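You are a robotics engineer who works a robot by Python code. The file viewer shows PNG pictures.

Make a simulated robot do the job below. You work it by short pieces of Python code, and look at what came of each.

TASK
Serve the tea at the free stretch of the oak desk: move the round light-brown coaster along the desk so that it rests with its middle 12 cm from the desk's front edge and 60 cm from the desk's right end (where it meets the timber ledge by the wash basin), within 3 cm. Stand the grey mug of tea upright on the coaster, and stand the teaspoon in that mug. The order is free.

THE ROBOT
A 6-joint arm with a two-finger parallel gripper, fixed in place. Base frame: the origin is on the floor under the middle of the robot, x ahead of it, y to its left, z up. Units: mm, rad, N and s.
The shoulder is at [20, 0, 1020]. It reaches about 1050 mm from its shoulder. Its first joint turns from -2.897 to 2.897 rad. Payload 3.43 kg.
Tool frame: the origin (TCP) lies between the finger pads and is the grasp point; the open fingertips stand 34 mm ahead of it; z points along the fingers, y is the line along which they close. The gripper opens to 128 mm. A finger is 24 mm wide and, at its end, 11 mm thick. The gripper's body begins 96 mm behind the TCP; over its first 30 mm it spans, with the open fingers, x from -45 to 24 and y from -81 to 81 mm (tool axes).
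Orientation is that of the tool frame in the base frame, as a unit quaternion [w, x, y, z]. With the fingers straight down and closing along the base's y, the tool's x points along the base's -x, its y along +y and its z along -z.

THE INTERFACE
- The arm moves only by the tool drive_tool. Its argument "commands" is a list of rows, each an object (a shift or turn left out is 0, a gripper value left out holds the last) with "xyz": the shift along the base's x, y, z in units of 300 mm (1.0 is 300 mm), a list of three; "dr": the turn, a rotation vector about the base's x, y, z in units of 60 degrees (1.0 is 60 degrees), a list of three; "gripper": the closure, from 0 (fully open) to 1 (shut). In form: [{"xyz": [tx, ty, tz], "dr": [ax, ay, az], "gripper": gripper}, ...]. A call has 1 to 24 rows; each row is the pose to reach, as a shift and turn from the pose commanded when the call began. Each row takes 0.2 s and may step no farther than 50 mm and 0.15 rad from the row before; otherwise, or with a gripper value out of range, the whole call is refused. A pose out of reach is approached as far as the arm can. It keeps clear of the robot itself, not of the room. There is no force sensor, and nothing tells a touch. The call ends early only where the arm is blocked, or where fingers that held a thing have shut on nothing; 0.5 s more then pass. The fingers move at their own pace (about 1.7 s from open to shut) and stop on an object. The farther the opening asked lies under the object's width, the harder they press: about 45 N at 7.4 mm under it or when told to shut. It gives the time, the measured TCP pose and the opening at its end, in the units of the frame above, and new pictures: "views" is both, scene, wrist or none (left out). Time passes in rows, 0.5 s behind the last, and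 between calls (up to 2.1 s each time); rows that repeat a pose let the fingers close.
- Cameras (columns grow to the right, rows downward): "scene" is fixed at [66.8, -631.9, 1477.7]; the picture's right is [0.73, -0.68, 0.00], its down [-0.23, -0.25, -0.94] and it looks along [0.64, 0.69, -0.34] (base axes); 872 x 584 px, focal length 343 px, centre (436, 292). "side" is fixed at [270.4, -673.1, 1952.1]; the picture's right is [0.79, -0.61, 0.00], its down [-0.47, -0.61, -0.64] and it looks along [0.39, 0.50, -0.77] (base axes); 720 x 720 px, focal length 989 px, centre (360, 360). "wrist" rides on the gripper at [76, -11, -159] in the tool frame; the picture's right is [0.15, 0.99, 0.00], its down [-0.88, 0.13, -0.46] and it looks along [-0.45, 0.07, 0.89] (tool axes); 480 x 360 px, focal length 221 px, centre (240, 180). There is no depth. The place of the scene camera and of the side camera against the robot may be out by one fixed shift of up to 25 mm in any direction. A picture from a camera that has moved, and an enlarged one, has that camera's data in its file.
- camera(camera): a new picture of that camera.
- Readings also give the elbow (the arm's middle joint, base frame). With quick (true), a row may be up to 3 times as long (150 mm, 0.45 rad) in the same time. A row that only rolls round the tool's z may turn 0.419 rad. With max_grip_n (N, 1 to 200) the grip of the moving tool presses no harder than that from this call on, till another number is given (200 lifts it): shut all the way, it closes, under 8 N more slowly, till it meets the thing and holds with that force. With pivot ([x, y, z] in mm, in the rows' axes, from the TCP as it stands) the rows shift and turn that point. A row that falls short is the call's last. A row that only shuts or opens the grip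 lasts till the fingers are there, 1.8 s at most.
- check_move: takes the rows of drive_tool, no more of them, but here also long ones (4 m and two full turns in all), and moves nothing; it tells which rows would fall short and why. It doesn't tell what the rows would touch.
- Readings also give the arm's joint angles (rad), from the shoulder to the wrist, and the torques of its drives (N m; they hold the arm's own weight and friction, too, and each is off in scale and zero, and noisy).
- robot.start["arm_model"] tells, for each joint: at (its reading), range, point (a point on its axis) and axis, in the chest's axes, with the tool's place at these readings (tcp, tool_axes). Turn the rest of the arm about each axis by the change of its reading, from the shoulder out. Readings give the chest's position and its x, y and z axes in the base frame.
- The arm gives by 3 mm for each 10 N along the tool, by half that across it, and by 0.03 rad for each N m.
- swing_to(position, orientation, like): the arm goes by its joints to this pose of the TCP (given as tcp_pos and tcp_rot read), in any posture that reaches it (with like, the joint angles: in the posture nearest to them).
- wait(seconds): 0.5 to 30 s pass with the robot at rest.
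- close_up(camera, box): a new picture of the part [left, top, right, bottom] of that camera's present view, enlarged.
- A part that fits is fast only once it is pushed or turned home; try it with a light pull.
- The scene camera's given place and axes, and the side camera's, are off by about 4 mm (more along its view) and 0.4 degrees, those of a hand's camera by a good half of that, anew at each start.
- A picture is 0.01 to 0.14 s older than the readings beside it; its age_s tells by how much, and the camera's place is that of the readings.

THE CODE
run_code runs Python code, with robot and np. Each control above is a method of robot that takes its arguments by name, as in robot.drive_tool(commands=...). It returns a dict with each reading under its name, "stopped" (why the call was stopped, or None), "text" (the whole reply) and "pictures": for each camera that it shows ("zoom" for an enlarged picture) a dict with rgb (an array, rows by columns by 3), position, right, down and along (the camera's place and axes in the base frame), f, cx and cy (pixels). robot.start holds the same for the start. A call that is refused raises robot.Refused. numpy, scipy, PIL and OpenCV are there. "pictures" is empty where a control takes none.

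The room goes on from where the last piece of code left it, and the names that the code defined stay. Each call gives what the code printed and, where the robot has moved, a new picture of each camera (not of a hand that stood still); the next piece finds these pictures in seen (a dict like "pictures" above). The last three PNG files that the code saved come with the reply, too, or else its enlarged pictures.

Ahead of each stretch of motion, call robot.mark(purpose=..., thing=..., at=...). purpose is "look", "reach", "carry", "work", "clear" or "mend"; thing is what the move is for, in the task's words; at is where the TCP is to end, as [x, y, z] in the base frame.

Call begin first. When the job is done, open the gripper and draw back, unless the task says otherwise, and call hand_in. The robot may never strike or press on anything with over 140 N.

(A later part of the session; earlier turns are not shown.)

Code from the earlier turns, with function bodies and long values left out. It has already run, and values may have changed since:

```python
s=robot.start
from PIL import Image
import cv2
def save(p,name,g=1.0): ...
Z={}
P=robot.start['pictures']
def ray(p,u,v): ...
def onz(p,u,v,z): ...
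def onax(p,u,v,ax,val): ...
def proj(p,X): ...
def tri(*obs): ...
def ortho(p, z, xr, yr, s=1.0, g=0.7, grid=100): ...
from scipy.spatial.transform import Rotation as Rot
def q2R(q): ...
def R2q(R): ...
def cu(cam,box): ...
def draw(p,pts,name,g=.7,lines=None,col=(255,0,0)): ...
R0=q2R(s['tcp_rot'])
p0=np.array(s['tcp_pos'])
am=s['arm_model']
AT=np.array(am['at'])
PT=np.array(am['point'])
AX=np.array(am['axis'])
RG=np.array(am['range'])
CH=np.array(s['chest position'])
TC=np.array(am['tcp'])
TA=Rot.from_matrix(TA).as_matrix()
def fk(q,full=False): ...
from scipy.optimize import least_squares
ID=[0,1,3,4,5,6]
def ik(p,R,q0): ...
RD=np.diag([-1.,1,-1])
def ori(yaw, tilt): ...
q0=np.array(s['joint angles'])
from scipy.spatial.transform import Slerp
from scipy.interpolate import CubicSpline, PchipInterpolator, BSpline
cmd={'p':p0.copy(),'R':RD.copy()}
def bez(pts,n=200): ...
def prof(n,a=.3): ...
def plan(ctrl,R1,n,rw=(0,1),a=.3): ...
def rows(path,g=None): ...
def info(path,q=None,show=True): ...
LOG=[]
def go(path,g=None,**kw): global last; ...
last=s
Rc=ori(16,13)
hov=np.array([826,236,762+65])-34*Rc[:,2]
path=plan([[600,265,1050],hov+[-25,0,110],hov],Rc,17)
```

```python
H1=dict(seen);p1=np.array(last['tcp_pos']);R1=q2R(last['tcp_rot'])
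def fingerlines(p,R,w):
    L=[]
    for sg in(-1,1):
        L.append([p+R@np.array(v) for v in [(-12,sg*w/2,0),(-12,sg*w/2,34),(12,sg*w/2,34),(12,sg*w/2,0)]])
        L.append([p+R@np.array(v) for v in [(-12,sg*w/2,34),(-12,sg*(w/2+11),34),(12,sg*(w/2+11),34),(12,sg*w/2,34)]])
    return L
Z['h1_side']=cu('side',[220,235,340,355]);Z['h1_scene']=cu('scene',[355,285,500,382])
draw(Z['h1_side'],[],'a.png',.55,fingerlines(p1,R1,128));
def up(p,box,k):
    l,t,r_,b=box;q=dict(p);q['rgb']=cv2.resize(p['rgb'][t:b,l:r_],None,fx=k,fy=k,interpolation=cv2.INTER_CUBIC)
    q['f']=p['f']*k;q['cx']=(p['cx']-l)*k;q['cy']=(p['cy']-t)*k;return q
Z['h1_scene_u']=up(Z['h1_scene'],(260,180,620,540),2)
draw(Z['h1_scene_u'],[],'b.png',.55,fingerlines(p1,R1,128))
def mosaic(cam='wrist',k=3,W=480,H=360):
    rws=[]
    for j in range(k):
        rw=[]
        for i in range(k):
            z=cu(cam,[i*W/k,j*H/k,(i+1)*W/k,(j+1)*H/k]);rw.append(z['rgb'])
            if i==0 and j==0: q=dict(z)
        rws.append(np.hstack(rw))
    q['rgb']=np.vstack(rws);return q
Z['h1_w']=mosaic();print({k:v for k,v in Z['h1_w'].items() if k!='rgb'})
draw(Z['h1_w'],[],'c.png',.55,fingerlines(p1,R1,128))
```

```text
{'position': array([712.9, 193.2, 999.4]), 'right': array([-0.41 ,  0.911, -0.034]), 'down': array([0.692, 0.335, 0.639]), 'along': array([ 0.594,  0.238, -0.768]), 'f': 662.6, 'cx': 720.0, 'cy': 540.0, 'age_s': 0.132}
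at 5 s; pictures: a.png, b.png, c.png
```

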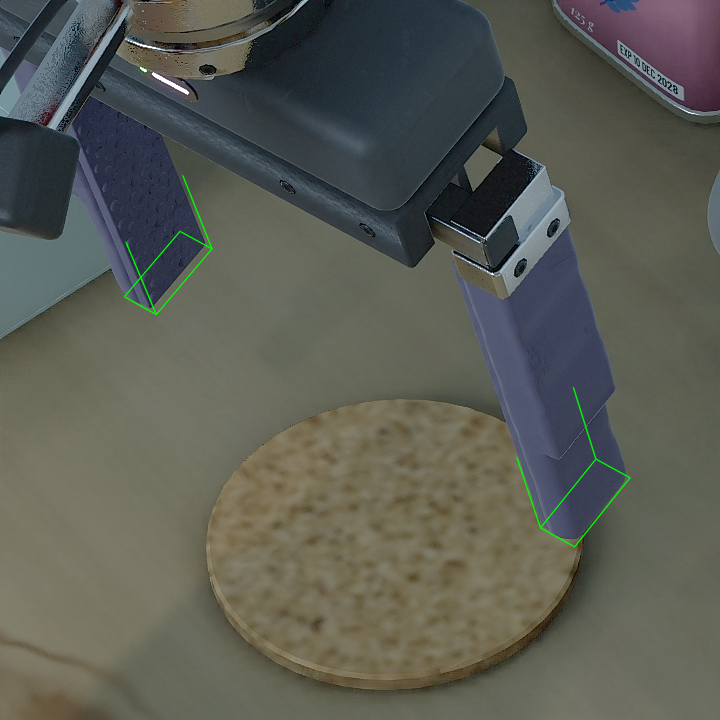

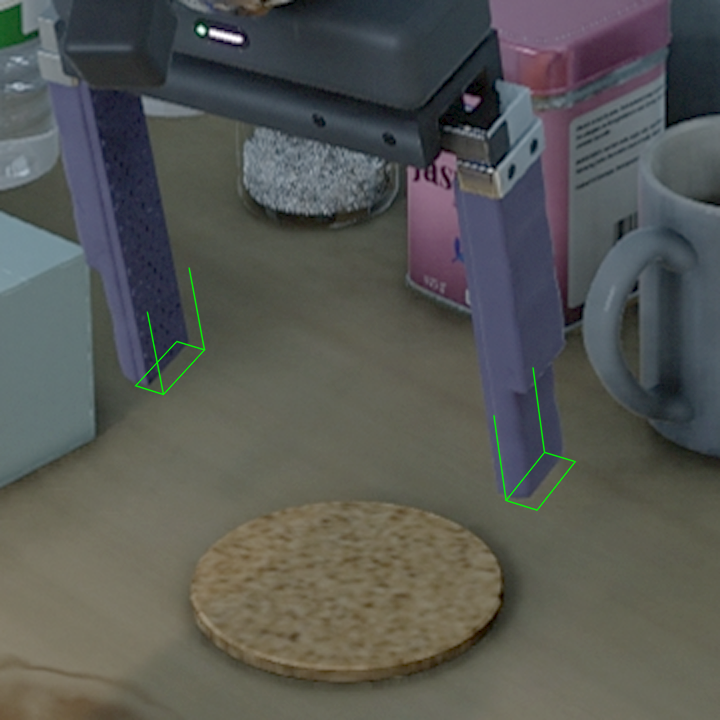

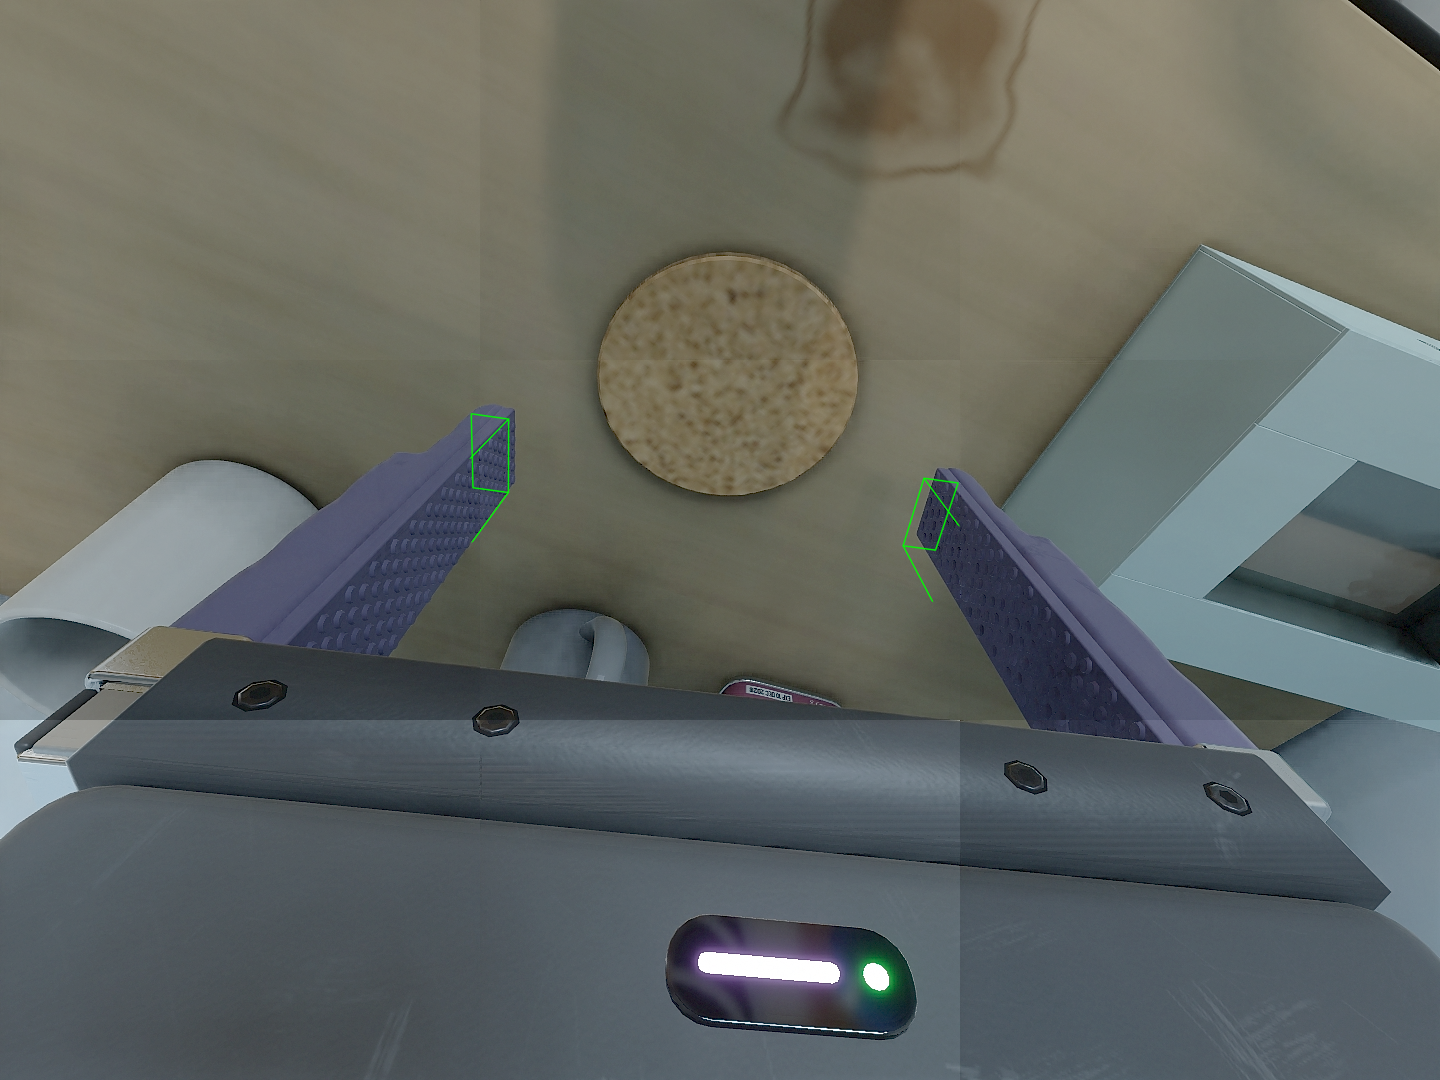

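```python
Z['h1_w6']=mosaic(k=6)
def patches(items,name,h=20,k=6,cols=6,g=.55):
    T=[]
    for lab,key,u,v in items:
        p=Z[key] if isinstance(key,str) else key
        M=np.array([[1/k,0,u-h+.5/k-.5],[0,1/k,v-h+.5/k-.5]])
        im=cv2.warpAffine(p['rgb'],M,(2*h*k,2*h*k),flags=cv2.INTER_CUBIC|cv2.WARP_INVERSE_MAP).astype(float)
        im=(im/255)**g;lo,hi=np.percentile(im,[.2,99.8]);im=np.ascontiguousarray(np.clip((im-lo)/(hi-lo+1e-6)*255,0,255).astype(np.uint8))
        c=h*k
        for d in [(1,0),(-1,0),(0,1),(0,-1)]: cv2.line(im,(c+4*d[0],c+4*d[1]),(c+12*d[0],c+12*d[1]),(255,0,0),1)
        cv2.putText(im,'%s %s'%(lab,key),(2,12),0,.45,(0,255,0),1);cv2.rectangle(im,(0,0),(2*c-1,2*c-1),(255,255,255),1);T.append(im)
    while len(T)%cols:T.append(T[0]*0)
    Image.fromarray(np.vstack([np.hstack(T[i:i+cols]) for i in range(0,len(T),cols)])).save(name)
obsT=[('fRp','h1_w6',1030,820),('fRm','h1_w6',1029,966),('fLp','h1_w6',1874,938),('fLm','h1_w6',1834,1070),
('fLp','h1_side',150,309),('fLm','h1_side',206,244),('fLp','h1_scene_u',147,385),('fLm','h1_scene_u',188,341),('fLp','g0',375,471),('fLm','g0',416,460),
('s1','h1_w6',520,1390),('s2','h1_w6',990,1440),('s1','h1_side',367,230),('s2','h1_side',287,187),('s1','h1_scene_u',389,138),('s2','h1_scene_u',319,121),('s1','g0',385,302),('s2','g0',368,286),
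('m1','h1_side',520,267),('m2','h1_side',553,228),('m1','h1_scene_u',511,172),('m2','h1_scene_u',534,146),('m1','g0',446,339),('m2','g0',473,331)]
patches(obsT,'a.png')
obsW=[('bx','h1_w6',2402,490),('bx','d1',11,297),('bx','sp_scene',146,196),('bt','h1_w6',2694,658),('bt','sp_scene',141,97),
('spot','h1_w6',1466,592),('spot','co_side',289,443),('st','h1_w6',1566,250),('st','co_side',143,568),('st','sp_scene',321,272),
('b2','h1_w6',2000,1020),('b2','co_side',97,77),('b2','sp_scene',277,128),('e1','h1_w6',1494,1370),('e1','mug_side',174,371),('e1','mug_scene',311,343),('e2','h1_w6',1586,1388),('e2','mug_side',108,323),('e2','mug_scene',283,332)]
patches(obsW,'b.png')
save(np.hstack([Z['dr_side']['rgb'][:584],Z['dr_scene']['rgb']]),'c.png',.5)
```

```text
at 5 s; pictures: a.png, b.png, c.png
```

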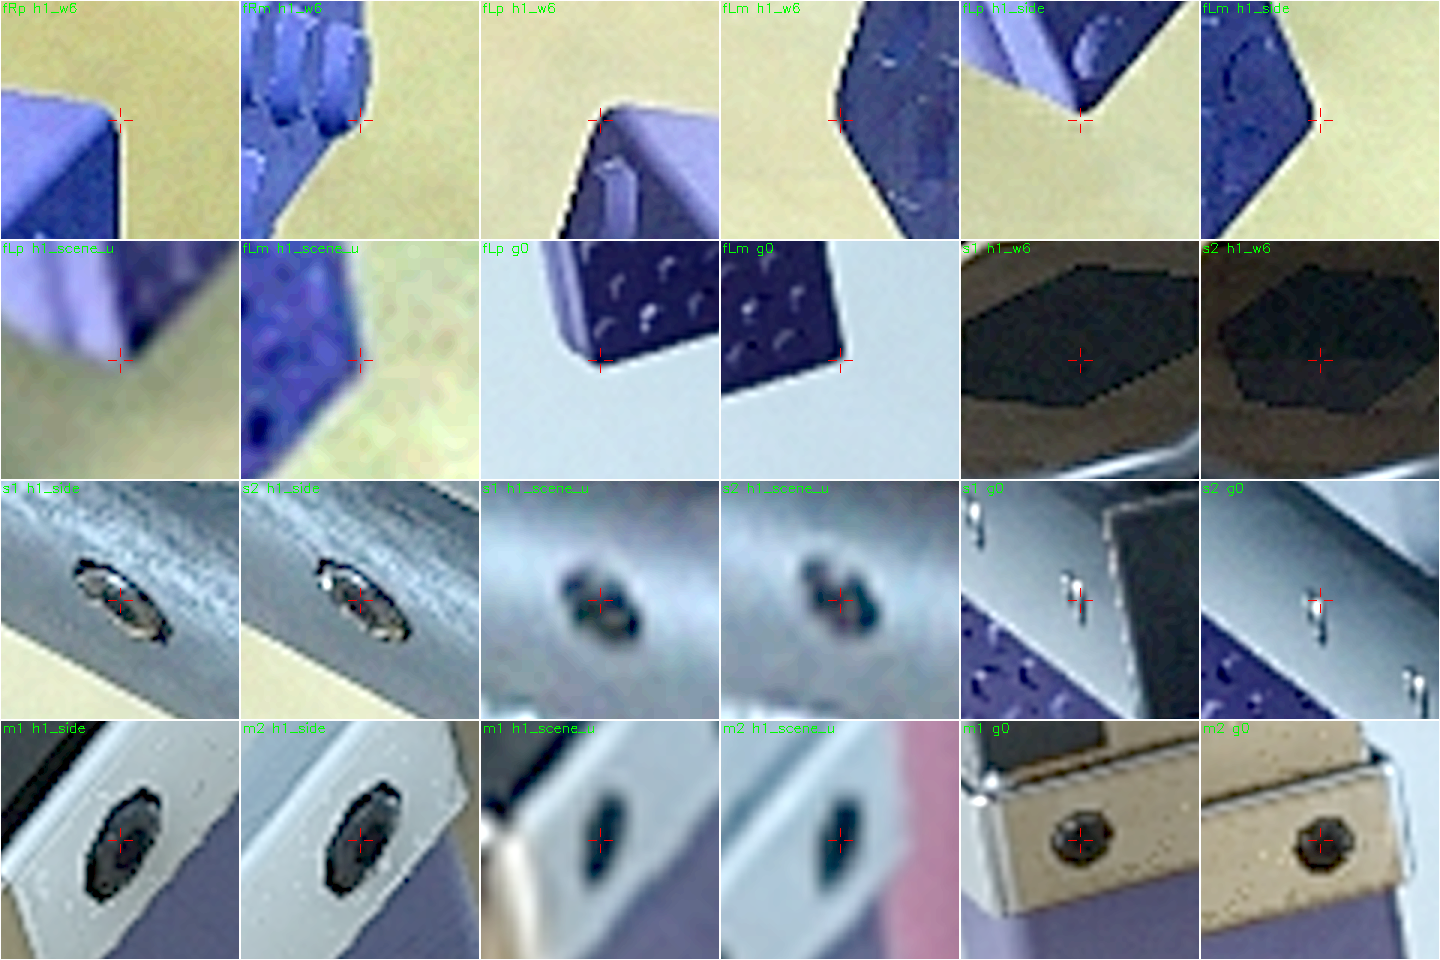

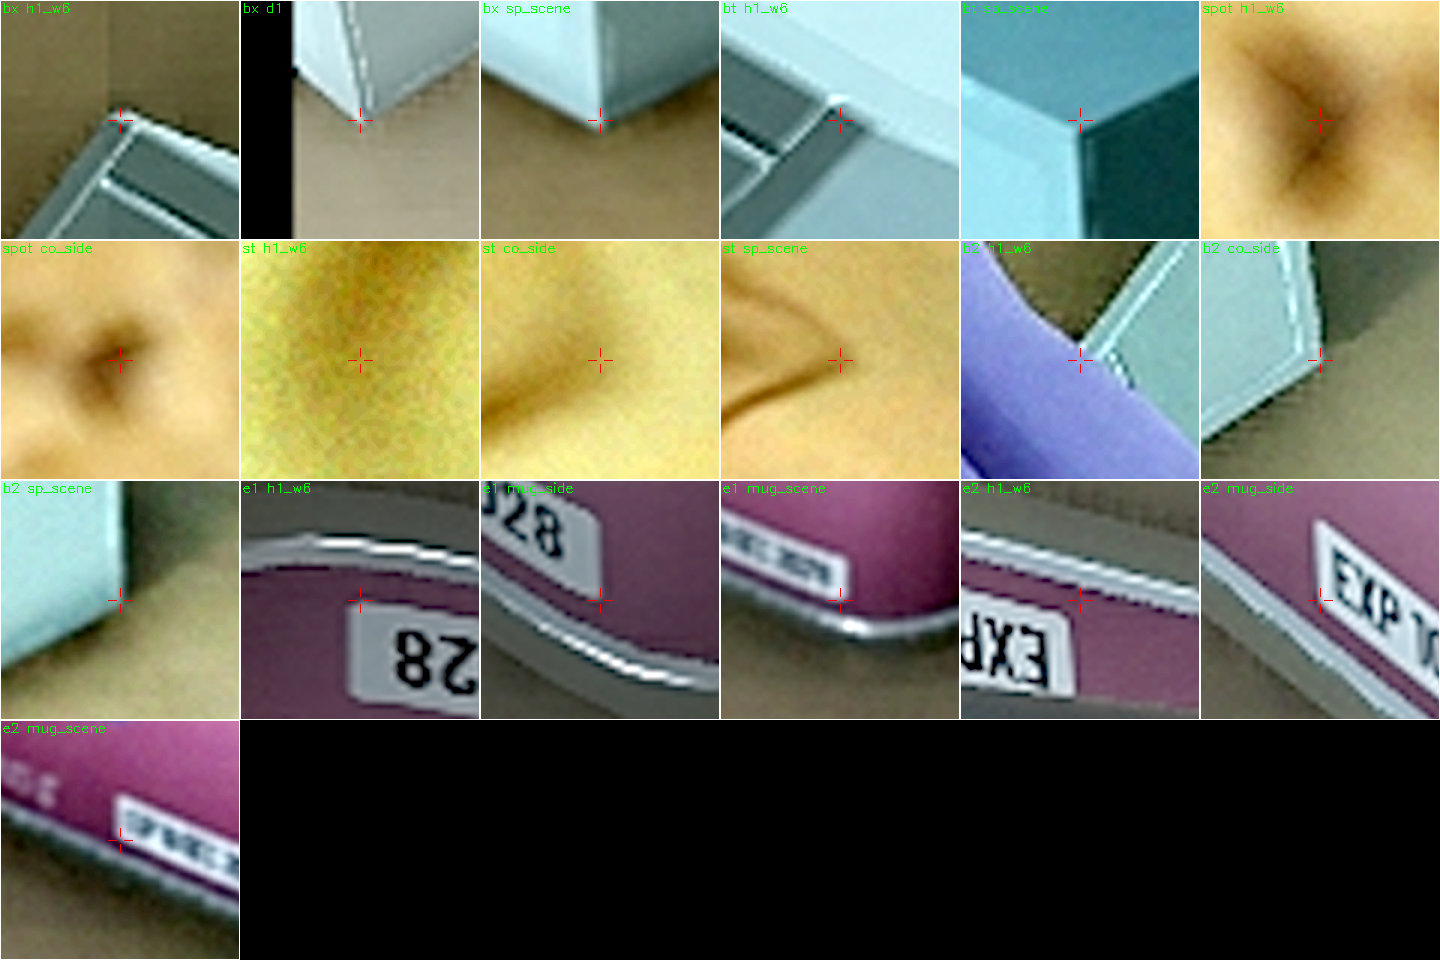

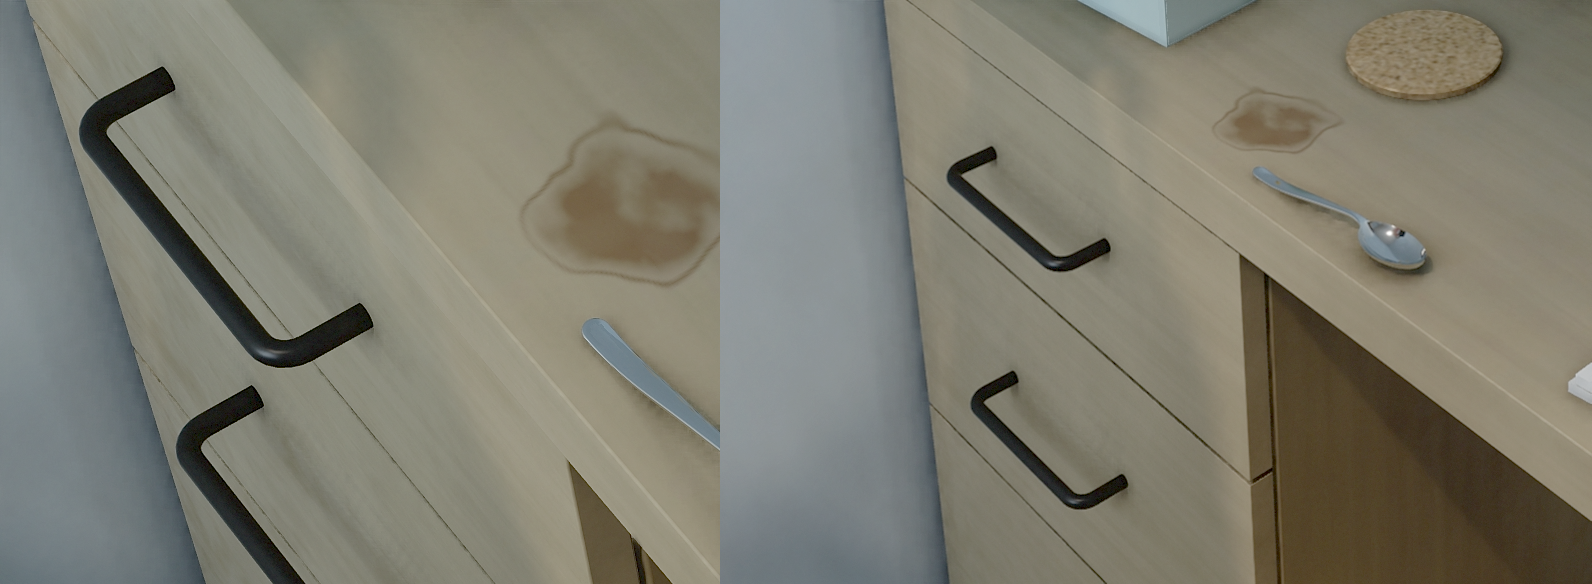

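```python
print(R0.T@(P['wrist']['position']-p0),R1.T@(Z['h1_w6']['position']-p1))
def camR(p): return Rot.from_matrix(np.array([p['right'],p['down'],p['along']]).T).as_matrix()
print(Rot.from_matrix((R0.T@camR(P['wrist']))@(R1.T@camR(Z['h1_w6'])).T).as_rotvec())
print('fk',fk(np.array(last['joint angles']))[0],p1)
Z['sd']=P['side']
POSE={0:(p0,R0),1:(p1,R1)}
WP={0:P['wrist'],1:Z['h1_w6']}
KEYPOSE={'g0':0,'w7':0,'w3':0,'w4':0,'w6':0,'h1_w6':1,'h1_w':1,'h1_side':1,'h1_scene_u':1,'h1_scene':1}
obsT=[('fRp','h1_w6',1030,818.5),('fRm','h1_w6',1028,967),('fLp','h1_w6',1875,935.5),('fLm','h1_w6',1833,1070),
('fLp','h1_side',150.5,308.5),('fLm','h1_side',205.3,244),('fLp','h1_scene_u',148,386.5),('fLm','h1_scene_u',188.5,342),('fLp','g0',374,472),('fLm','g0',417,460),
('s1','h1_w6',520,1390),('s2','h1_w6',991,1440),('s1','h1_side',367.3,230),('s2','h1_side',287.5,187),('s1','h1_scene_u',389,139),('s2','h1_scene_u',319,120.5),('s1','g0',384.5,301.7),('s2','g0',367.7,288.5),
('m1','h1_side',520.5,267.8),('m2','h1_side',553.5,228),('m1','h1_scene_u',511.6,172),('m2','h1_scene_u',533.7,146),('m1','g0',446,338.7),('m2','g0',473.7,331.5)]
obsW=[('bx','h1_w6',2402,488),('bx','d1',11.3,298),('bx','sp_scene',146.3,197.8),('bt','h1_w6',2699.5,659),('bt','sp_scene',141,99),
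('spot','h1_w6',1466,593),('spot','co_side',288,443.5),
('b2','co_side',97.5,77.5),('b2','sp_scene',278,128),('e1','h1_w6',1492,1370.7),('e1','mug_side',174,371),('e1','mug_scene',312.2,342.7),('e2','h1_w6',1584.7,1390.7),('e2','mug_side',107.6,321.5),('e2','mug_scene',282.7,330.8),
('h1r','dr_side',367,314),('h1r','dr_scene',386.5,245),('h1r','w7',325.5/2,475/2),
('h1l','dr_side',169,77),('h1l','dr_scene',273.5,153),('h1l','w7',586/2,506/2),
('h2l','dr_side',257,396),('h2l','dr_scene',294,377),('h2l','w7',530.5/2,333/2),
('h2r','dr_scene',404,481),('h2r','w7',320/2,307/2),
('dc','dr_side',568,459),('dc','dr_scene',519.5,252.5),('dc','w7',20/2,530/2),
('cord','sd',597,570.5),('cord','s1',57,165)]
def which(p):
    for c in('scene','side'):
        if np.allclose(p['position'],P[c]['position']): return c
    return 'wrist'
def rv(v): return Rot.from_rotvec(v).as_matrix()
def BA(verbose=True,FT={'fRp':(1,-1),'fRm':(-1,-1),'fLp':(1,1),'fLm':(-1,1)}):
    global corr,SOL
    Mp=np.mean([POSE[i][1].T@(WP[i]['position']-POSE[i][0]) for i in WP],0)
    MR=Rot.from_matrix([POSE[i][1].T@camR(WP[i]) for i in WP]).mean().as_matrix()
    names={};x0=[];sig=[]
    def add(n,v,sg): names[n]=slice(len(x0),len(x0)+len(v));x0.extend(v);sig.extend(sg if hasattr(sg,'__len__') else [sg]*len(v))
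    add('shift',[0,0,0],12)
    for c in('scene','side'): add(c+'p',[0,0,0],3);add(c+'r',[0,0,0],.005)
    add('wp',[0,0,0],2);add('wr',[0,0,0],.003)
    for i in POSE: add('pp%d'%i,[0,0,0],.6);add('pr%d'%i,[0,0,0],.002)
    add('fing',[11.5,64.7,34],[1,.7,.5])
    for n in sorted({o[0] for o in obsW}): add('W'+n,list(tri(*[(Z[k],u,v) for m,k,u,v in obsW if m==n])[0]),1e4)
    for n in sorted({o[0] for o in obsT}-set(FT)):
        X=tri(*[(Z[k],u,v) for m,k,u,v in obsT if m==n and KEYPOSE[k]==1])[0];add('T'+n,list(R1.T@(X-p1)),1e4)
    x0=np.array(x0,float);sig=np.array(sig,float)
    def pose(x,i): return POSE[i][0]+x[names['pp%d'%i]],rv(x[names['pr%d'%i]])@POSE[i][1]
    def cam(x,p,i=None):
        c=which(p);q=dict(p)
        if c=='wrist':
            if i is None: R=camR(p)@MR.T;t=p['position']-R@Mp
            else: t,R=pose(x,i)
            q['position']=t+R@(Mp+x[names['wp']]);C=R@rv(x[names['wr']])@MR
        else:
            q['position']=p['position']+x[names['shift']]+x[names[c+'p']];C=rv(x[names[c+'r']])@camR(p)
        q['right'],q['down'],q['along']=C.T;return q
    keys={o[1] for o in obsT+obsW}
    def res(x,show=False):
        r_=[(x-x0)/sig];C={k:cam(x,Z[k],KEYPOSE.get(k)) for k in keys}
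        for i in WP:
            t,R=pose(x,i);r_.append((t+R@Mp-WP[i]['position'])/.8);r_.append(Rot.from_matrix(R@MR@camR(WP[i]).T).as_rotvec()/.002)
        for typ,L in(('T',obsT),('W',obsW)):
            for n,k,u,v in L:
                if typ=='W': X=x[names['W'+n]]
                else:
                    Xt=x[names['fing']]*np.array([*FT[n],1]) if n in FT else x[names['T'+n]]
                    t,R=pose(x,KEYPOSE[k]);X=t+R@Xt
                e=proj(C[k],X)-[u,v];sg=np.hypot(.6,.2*C[k]['f']/np.linalg.norm(X-C[k]['position']))*(3 if n=='cord' else 1)
                if show and np.abs(e/sg).max()>1.5: print(n,k,e)
                r_.append(e/sg)
        r_.append([(x[names['Wbx']][2]-x[names['Wb2']][2])/.2,(x[names['Wh1r']][2]-x[names['Wh1l']][2])/.2])
        return np.concatenate(r_)
    o=least_squares(res,x0,x_scale=np.minimum(sig,3));x=o.x;sd_=np.sqrt(np.diag(np.linalg.inv(o.jac.T@o.jac)))
    res(x,True);print('cost',o.cost)
    if verbose:
        for n,sl in names.items(): print(n,x[sl].round(4),sd_[sl].round(4))
    corr=lambda p,i=None: cam(x,Z[p],KEYPOSE.get(p)) if isinstance(p,str) else cam(x,p,i)
    SOL={n:x[sl] for n,sl in names.items()}
BA()
```

```text
[  77.481  -10.7   -159.655] [  78.658   -9.878 -158.459]
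[-0.001  0.002  0.003]
fk [816.026 232.825 862.85 ] [817.6 233.3 862.2]
dc dr_side [-0.587 -2.308]
dc dr_scene [0.397 1.908]
dc w7 [-1.208 -0.48 ]
cost 27.398669344730763
shift [  9.218   7.508 -10.579] [3.07  3.486 3.011]
scenep [-1.604 -0.974  1.504] [2.313 2.261 2.297]
scener [ 0.001  0.    -0.002] [0.002 0.001 0.002]
sidep [ 2.18   1.444 -2.165] [2.35  2.273 2.313]
sider [0.001 0.004 0.001] [0.002 0.002 0.002]
wp [-2.478 -2.174  0.174] [0.382 0.45  0.704]
wr [-0.001 -0.003  0.004] [0.002 0.002 0.001]
pp0 [ 0.122 -0.086  0.311] [0.47  0.46  0.454]
pr0 [ 0.001  0.001 -0.001] [0.001 0.001 0.001]
pp1 [-0.088  0.037 -0.314] [0.473 0.466 0.459]
pr1 [-0.001 -0.001  0.   ] [0.001 0.001 0.001]
fing [11.812 64.918 33.977] [0.087 0.209 0.486]
Wb2 [831.264 369.723 762.296] [0.769 0.86  0.964]
Wbt [714.654 357.491 833.828] [0.556 0.859 0.96 ]
Wbx [714.537 357.655 762.258] [0.573 0.733 0.952]
Wcord [ 901.708 -366.549  763.792] [5.716 2.577 6.334]
Wdc [654.006 201.243 719.513] [0.709 0.869 1.151]
We1 [985.593 318.582 769.27 ] [1.096 0.899 1.198]
We2 [982.728 346.185 769.016] [1.162 1.    1.27 ]
Wh1l [654.393 488.129 646.029] [0.939 1.371 1.354]
Wh1r [654.444 348.661 646.043] [0.834 1.132 1.347]
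Wh2l [653.52  487.485 457.675] [1.272 1.885 2.217]
Wh2r [653.818 347.71  457.51 ] [1.241 1.641 2.072]
Wspot [793.644 222.467 768.017] [0.627 0.596 1.055]
Tm1 [  6.785 -82.112 -89.537] [0.484 0.49  0.774]
Tm2 [ -6.222 -82.174 -89.634] [0.492 0.488 0.773]
Ts1 [  23.406  -53.213 -105.014] [0.362 0.368 0.65 ]
Ts2 [  23.259  -29.112 -104.882] [0.385 0.343 0.655]
at 5 s; pictures: none, as the robot has not moved
```

```python
ZD=762.2
def circ(pts):
    pts=np.array(pts)[:,:2];A=np.c_[2*pts,np.ones(len(pts))];s_=np.linalg.lstsq(A,(pts**2).sum(1),rcond=None)[0]
    c=s_[:2];r_=np.sqrt(s_[2]+c@c);return c,round(r_,2),(np.linalg.norm(pts-c,axis=1)-r_).round(1)
def ring(c,r_,z): return [[c[0]+r_*np.cos(a),c[1]+r_*np.sin(a),z] for a in np.linspace(0,2*np.pi,80)]
cw=corr('h1_w');cs=corr('co_side')
print(circ([onz(cw,u,v,767.5) for u,v in [(599,375),(728,495),(857,375),(728,255)]]))
cc,cr,_=circ([onz(cs,u,v,767.5) for u,v in [(177,368),(370,219),(552,352),(360,500)]]);print(cc,cr,_)
ms=corr('mug_side');mc=corr('mug_scene')
print(tri((ms,436,280),(mc,428,262)))
for z in(855,857,859): print(z,circ([onz(ms,u,v,z) for u,v in [(285,280),(436,180),(587,283),(436,384)]]),circ([onz(mc,u,v,z) for u,v in [(369,260),(428,237),(487,263),(428,287)]]))
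print('edge',onz(corr('dr_side'),320,110,ZD),onz(corr('dr_side'),719,546,ZD),onz(corr('w6'),2,9,ZD),onz(corr('w6'),265,37,ZD),onz(corr('s1'),0,397,ZD),onz(corr('s1'),264,581,ZD))
print('ledge',onax(corr('s3'),862,265,0,1101),onz(corr('w3'),52,66,0),onz(corr('w3'),139,358,0),onz(corr('w4'),229,113,0))
draw(up(cw,(540,200,920,550),2),[],'a.png',.6,[ring(cc,50,767.5)])
mg,mr,_=circ([onz(ms,u,v,857) for u,v in [(285,280),(436,180),(587,283),(436,384)]])
draw(ms,[],'b.png',.6,[ring(mg,mr,857),ring(mg,mr,ZD+3),ring(mg,mr-4,825)])
draw(up(cw,(400,520,900,760),2),[],'c.png',.6,[ring(mg,mr,ZD+3)])
```

```text
(array([827.238, 235.546]), np.float64(49.55), array([-0.3,  0.2, -0.3,  0.3]))
[827.368 235.399] 49.63 [-0.1  0.1 -0.1  0.1]
(array([1007.1,  228.5,  858. ]), [0.1, 0.1])
855 (array([1009.022,  231.004]), np.float64(39.53), array([ 0.4, -0.4,  0.4, -0.4])) (array([1012.463,  233.275]), np.float64(39.42), array([ 0.6, -0.6,  0.6, -0.6]))
857 (array([1007.68 ,  229.353]), np.float64(39.45), array([ 0.4, -0.4,  0.4, -0.4])) (array([1009.405,  230.477]), np.float64(39.29), array([ 0.6, -0.6,  0.6, -0.6]))
859 (array([1006.339,  227.702]), np.float64(39.38), array([ 0.4, -0.4,  0.4, -0.4])) (array([1006.348,  227.678]), np.float64(39.17), array([ 0.6, -0.6,  0.6, -0.6]))
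edge [653.088 341.633 762.2  ] [659.19  113.683 762.2  ] [ 651.498 -266.53   762.2  ] [ 650.978 -162.757  762.2  ] [ 644.844 -438.498  762.2  ] [ 651.702 -607.517  762.2  ]
ledge [1101.    -860.417  801.817] [ 492.579 -865.193    0.   ] [ 742.434 -868.08     0.   ] [1052.151 -869.514    0.   ]
at 5 s; pictures: a.png, b.png, c.png
```

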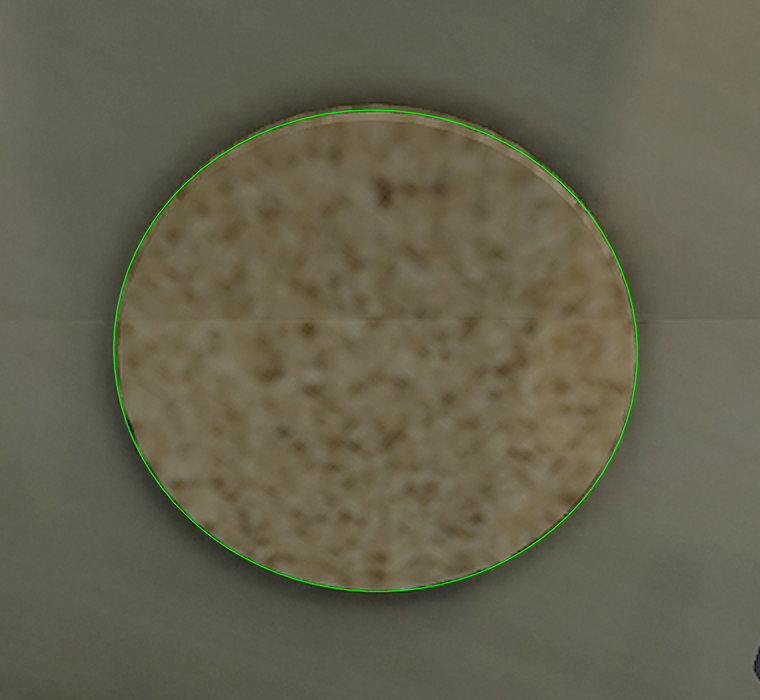

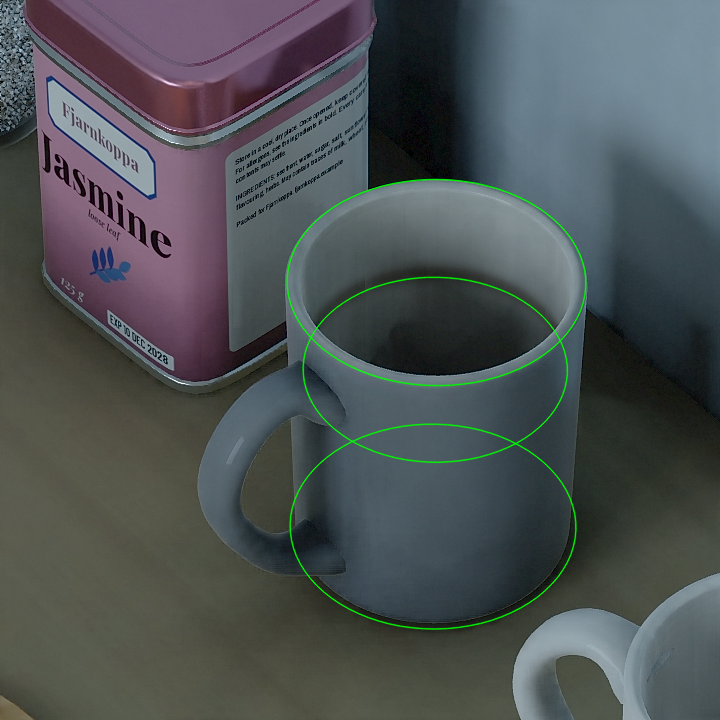

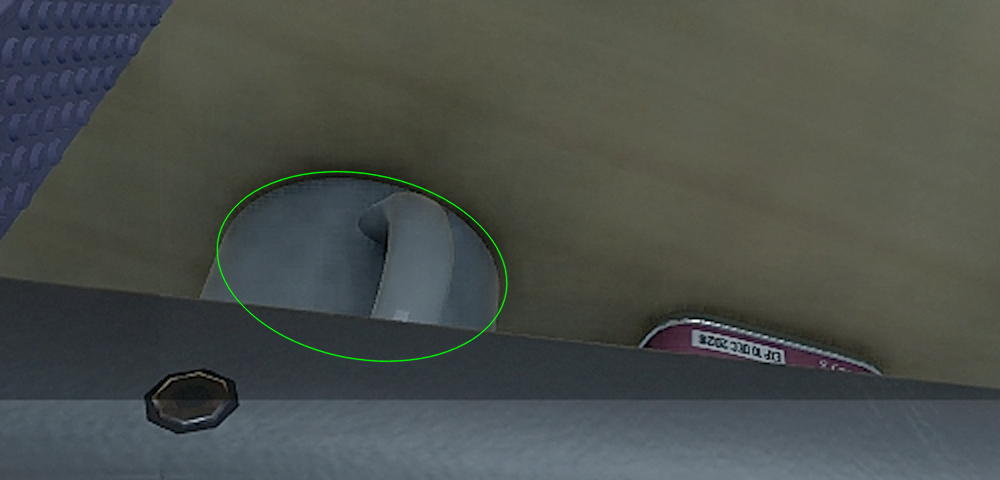

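```python
cc=np.array([827.3,235.5])
def hd(y): return np.array([np.cos(np.radians(y)),np.sin(np.radians(y)),0])
Rg=ori(16,11.5)
corner=np.r_[cc,ZD+1.2]-5*hd(16)
pg=corner-Rg@np.array([12,0,34])
off=np.array([-1.2,-.5,1.4])
path=plan([pg-off],Rg,7,a=.45);info(path)
robot.mark(purpose='reach',thing='round light-brown coaster',at=pg.tolist())
go(path,g=1-113/128,max_grip_n=18)
def tipsnow():
    p=np.array(last['tcp_pos']);R=q2R(last['tcp_rot']);w=last['width']
    print('low corners',p+R@[12,-w/2,34],p+R@[12,w/2,34]);print('fk',fk(np.array(last['joint angles']))[0]);return p,R
p2,R2=tipsnow()
Z['h2_side']=cu('side',[220,255,340,375]);Z['h2_scene']=cu('scene',[355,305,500,402]);Z['h2_w']=mosaic()
draw(corr('h2_side'),[],'a.png',.55,fingerlines(p2,R2,last['width']))
Z['h2_scene_u']=up(Z['h2_scene'],(290,240,590,460),3);save(Z['h2_scene_u'],'b.png',.55)
draw(corr('h2_w'),[],'c.png',.55,[ring(cc,50,767.5)])
```

```text
[819. 234. 858.] step 2.1 rot 0.001 [-0.29  1.12  0.68 -0.    1.11  0.01] 0.0
[820. 234. 850.] step 8.4 rot 0.003 [-0.29  1.14  0.67 -0.    1.11  0.01] 0.0
[822. 235. 836.] step 13.7 rot 0.006 [-0.29  1.17  0.64 -0.    1.11  0.01] 0.0
[825. 235. 821.] step 15.0 rot 0.006 [-0.29  1.21  0.61 -0.    1.12  0.01] 0.0
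[827. 236. 808.] step 13.7 rot 0.006 [-0.29  1.24  0.57 -0.    1.12  0.01] 0.0
[828. 236. 800.] step 8.4 rot 0.003 [-0.29  1.26  0.54 -0.    1.13  0.01] 0.0
[828. 236. 798.] step 2.0 rot 0.001 [-0.28  1.27  0.54 -0.    1.13  0.01] 0.0
t: 6.5
tcp_pos: [826.1, 235.4, 798.4]
tcp_rot: [0.102, -0.138, 0.985, 0.015]
width: 113.0
joint angles: [-0.284, 1.239, 0.0, 0.592, 0.0, 1.103, 0.007]
joint torques: [0.47, -34.05, -1.11, -11.16, 0.01, -0.22, -0.1]
elbow: [394.8, 108.5, 1112.8]
joints allow a turn about the tool's z of: [2.967, -2.967]
chest position: [0.7, -0.4, 1018.2]
chest axes: [[1.0, -0.0001, -0.0005], [0.0001, 1.0, 0.0], [0.0005, 0.0, 1.0]]
stopped None pos err [-2.381 -0.595  0.69 ] rot err [ 0.003 -0.005 -0.001]
low corners [837.033 179.814 762.583] [805.964 288.459 762.741]
fk [826.365 234.816 801.577]
at 7 s; pictures: scene, wrist, side, a.png, b.png, c.png
```

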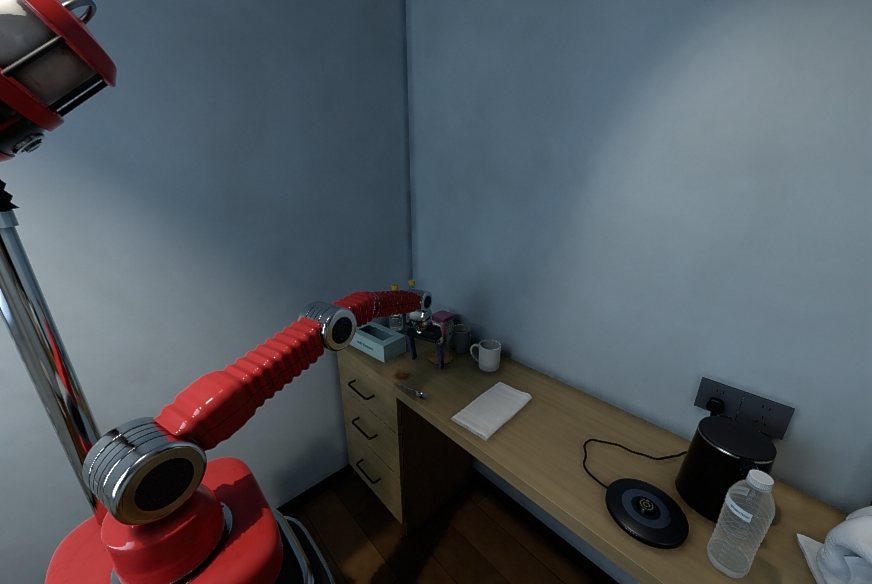

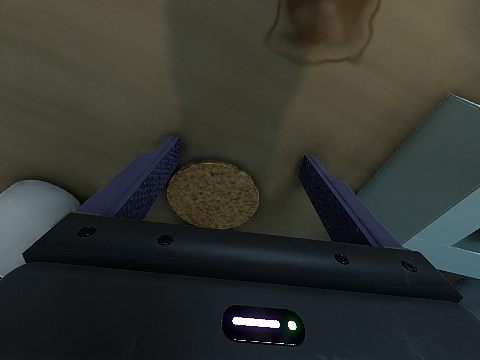

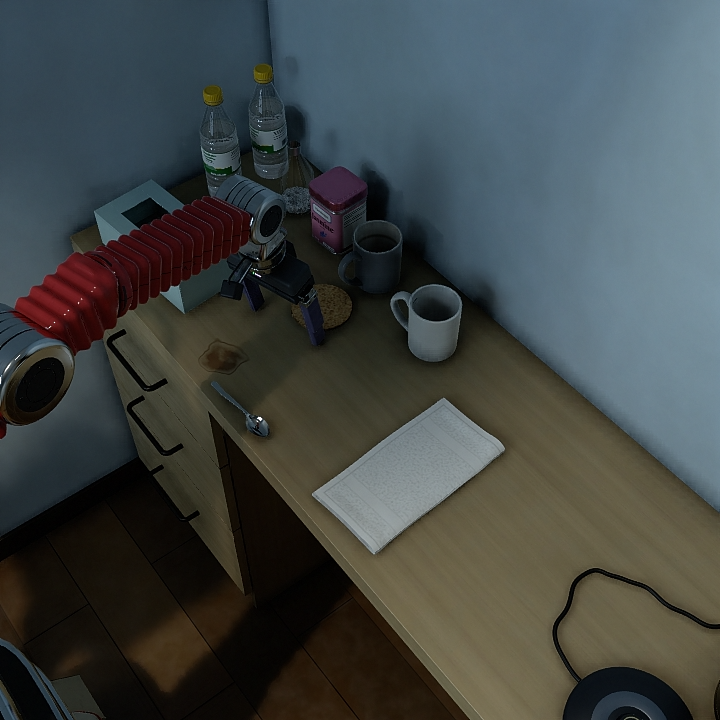

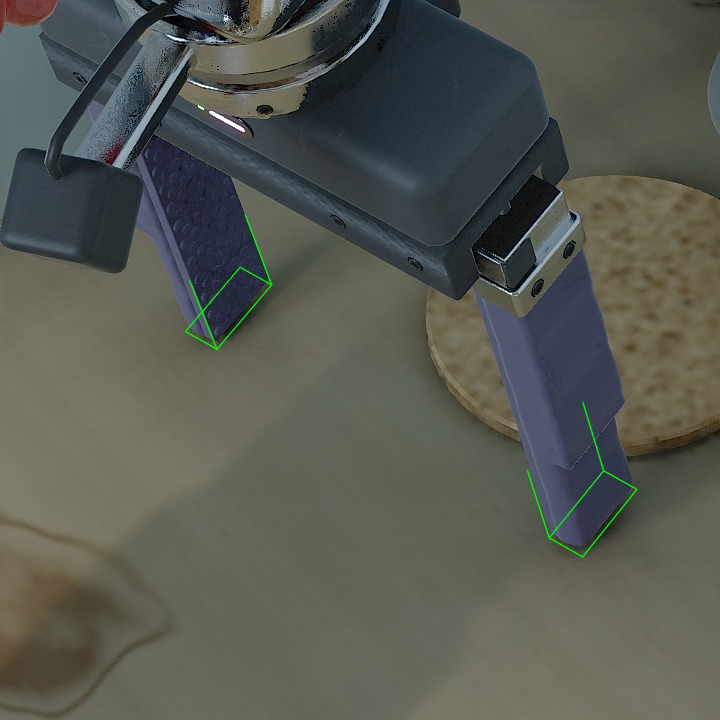

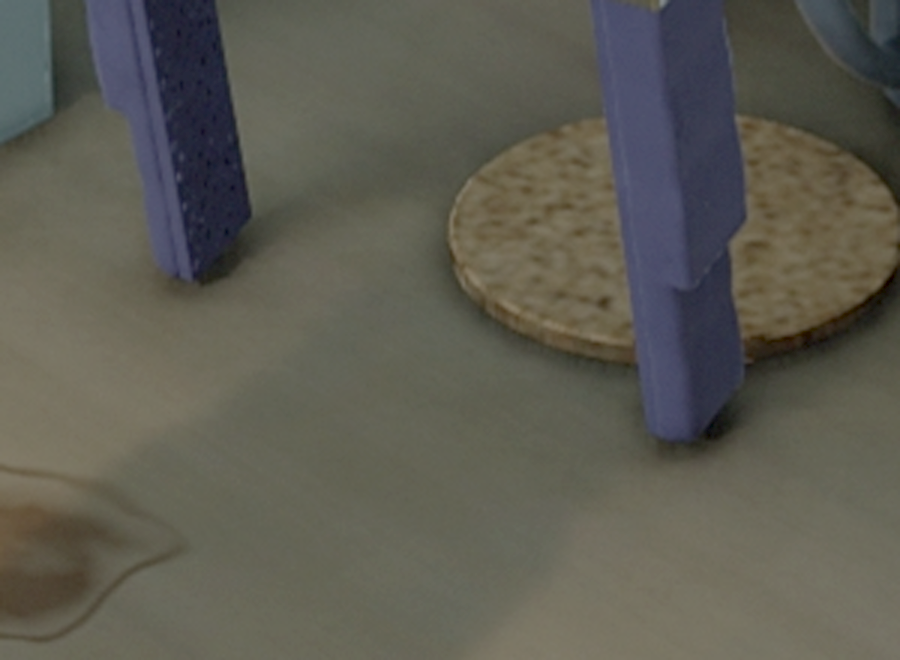

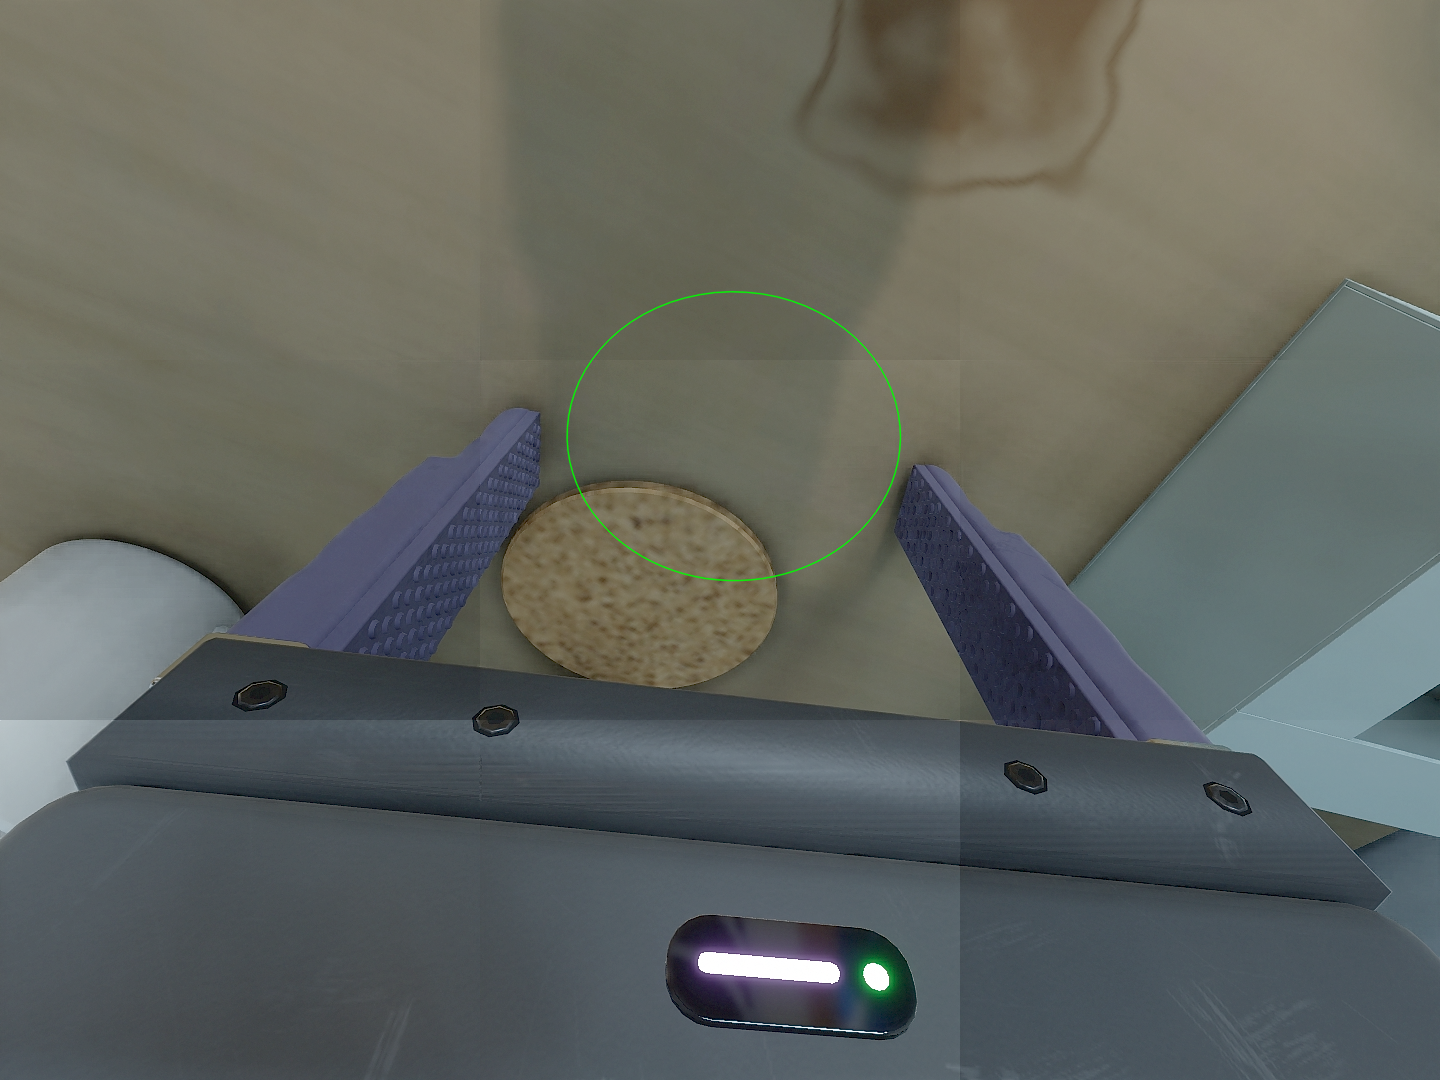

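```python
cw=corr('h2_w')
cc2,cr,_=circ([onz(cw,u,v,767.5) for u,v in [(502,578),(630,485),(777,592),(560,663),(735,669)]]);print(cc2,cr,_)
Z['h2b_side']=cu('side',[280,205,430,355]);q=corr('h2b_side')
mg=np.array([1007.1,228.6])
draw(q,[],'a.png',.55,[ring(cc2,50,767.5),ring(mg,39.4,858)])
n=robot.camera(camera='side');print(n['text'])
d=np.abs(cv2.GaussianBlur(n['pictures']['side']['rgb'],(3,3),0).astype(int)-cv2.GaussianBlur(P['side']['rgb'],(3,3),0)).clip(0,63)*4
save(d,'b.png')
print('handle',tri((ms,198,490),(mc,341,340)),tri((ms,220,490),(corr('h1_w'),400+415/2,520+280/2)))
yw=np.degrees(np.arctan2(cc2[1],cc2[0]-20));print(yw)
for t in(20,22,24,25,26,28,30):
    R=ori(yw,t);print(t,ik(np.r_[cc2,ZD+1]-2*hd(yw)-R@[12,0,34],R,np.array(last['joint angles'])))
```

```text
[895.892 230.573] 49.88 [-0.2  0.4 -0.7 -0.1  0.6]
taken
handle (array([929.6, 232.1, 825.3]), [0.5, 0.5]) (array([936.8, 231.4, 820.6]), [0.4, 0.4])
14.748155962501531
20 (array([-0.258,  1.454,  0.   ,  0.2  , -0.   ,  1.117,  0.001]), np.float64(10.72903879605575))
22 (array([-0.258,  1.457,  0.   ,  0.2  , -0.   ,  1.095,  0.001]), np.float64(3.289981700214537))
24 (array([-0.258,  1.346,  0.   ,  0.427, -0.   ,  0.95 ,  0.001]), np.float64(2.0870257430717014e-12))
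25 (array([-0.258,  1.305,  0.   ,  0.513, -0.   ,  0.888,  0.001]), np.float64(3.809062258362546e-13))
26 (array([-0.258,  1.274,  0.   ,  0.579, -0.   ,  0.835,  0.001]), np.float64(2.9010786598921195e-13))
28 (array([-0.258,  1.227,  0.   ,  0.684, -0.001,  0.742,  0.001]), np.float64(1.4463266856913897e-13))
30 (array([-0.258,  1.19 ,  0.   ,  0.769, -0.001,  0.659,  0.001]), np.float64(5.512337858166996e-13))
at 7 s; pictures: a.png, b.png
```

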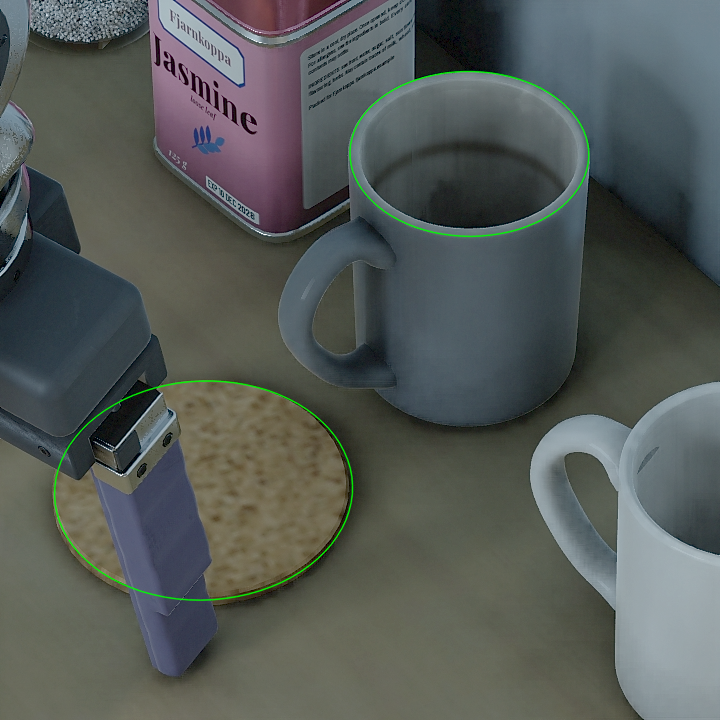

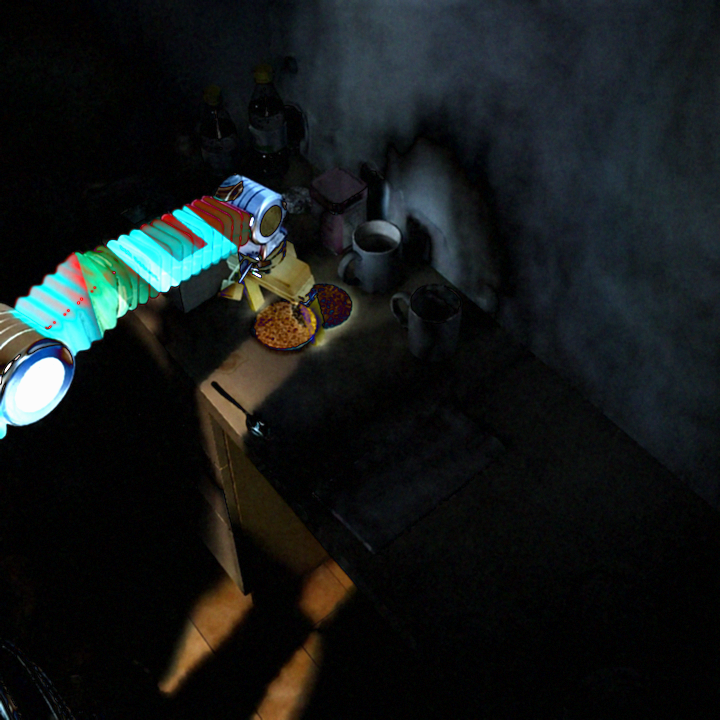

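```python
newT=[('fLp','h2_side',214,345),('fLm','h2_side',270,283),('fLp','h2_scene_u',192,283),('fLm','h2_scene_u',252,217),('s1','h2_side',415,263),('s2','h2_side',338,220),('bx','h2_w',1347,278),('spot2','h2_w',637,523),('spot2','h2_scene_u',603,301)]
patches(newT,'a.png')
print(tri((corr('h2_side'),214,345),(corr('h2_scene_u'),192,283)),p2+R2@[11.8,57.4,34])
print(tri((corr('h2_side'),270,283),(corr('h2_scene_u'),252,217)),p2+R2@[-11.8,57.4,34])
print(R2.T@(Z['h2_w']['position']-p2), proj(corr('h2_w'),SOL['Wbx']))
print(tri((corr('h2_w'),637,523),(corr('h2_scene_u'),603,301)))
print(circ([onz(corr('h2b_side'),u,v,767.5) for u,v in [(53,490),(205,380),(349,483),(240,597),(110,577)]]))
```

```text
(array([804.7, 287.3, 766.2]), [0.1, 0.1]) [805.905 289.378 762.783]
(array([827. , 293.3, 770.8]), [0.4, 0.4]) [828.115 295.722 767.623]
[  76.138  -11.535 -160.137] [1354.278  275.545]
(array([860.8, 217.2, 769.9]), [0.3, 0.3])
(array([895.481, 230.763]), np.float64(49.98), array([-0. ,  0.3, -0.5,  0.7, -0.5]))
at 7 s; pictures: a.png
```

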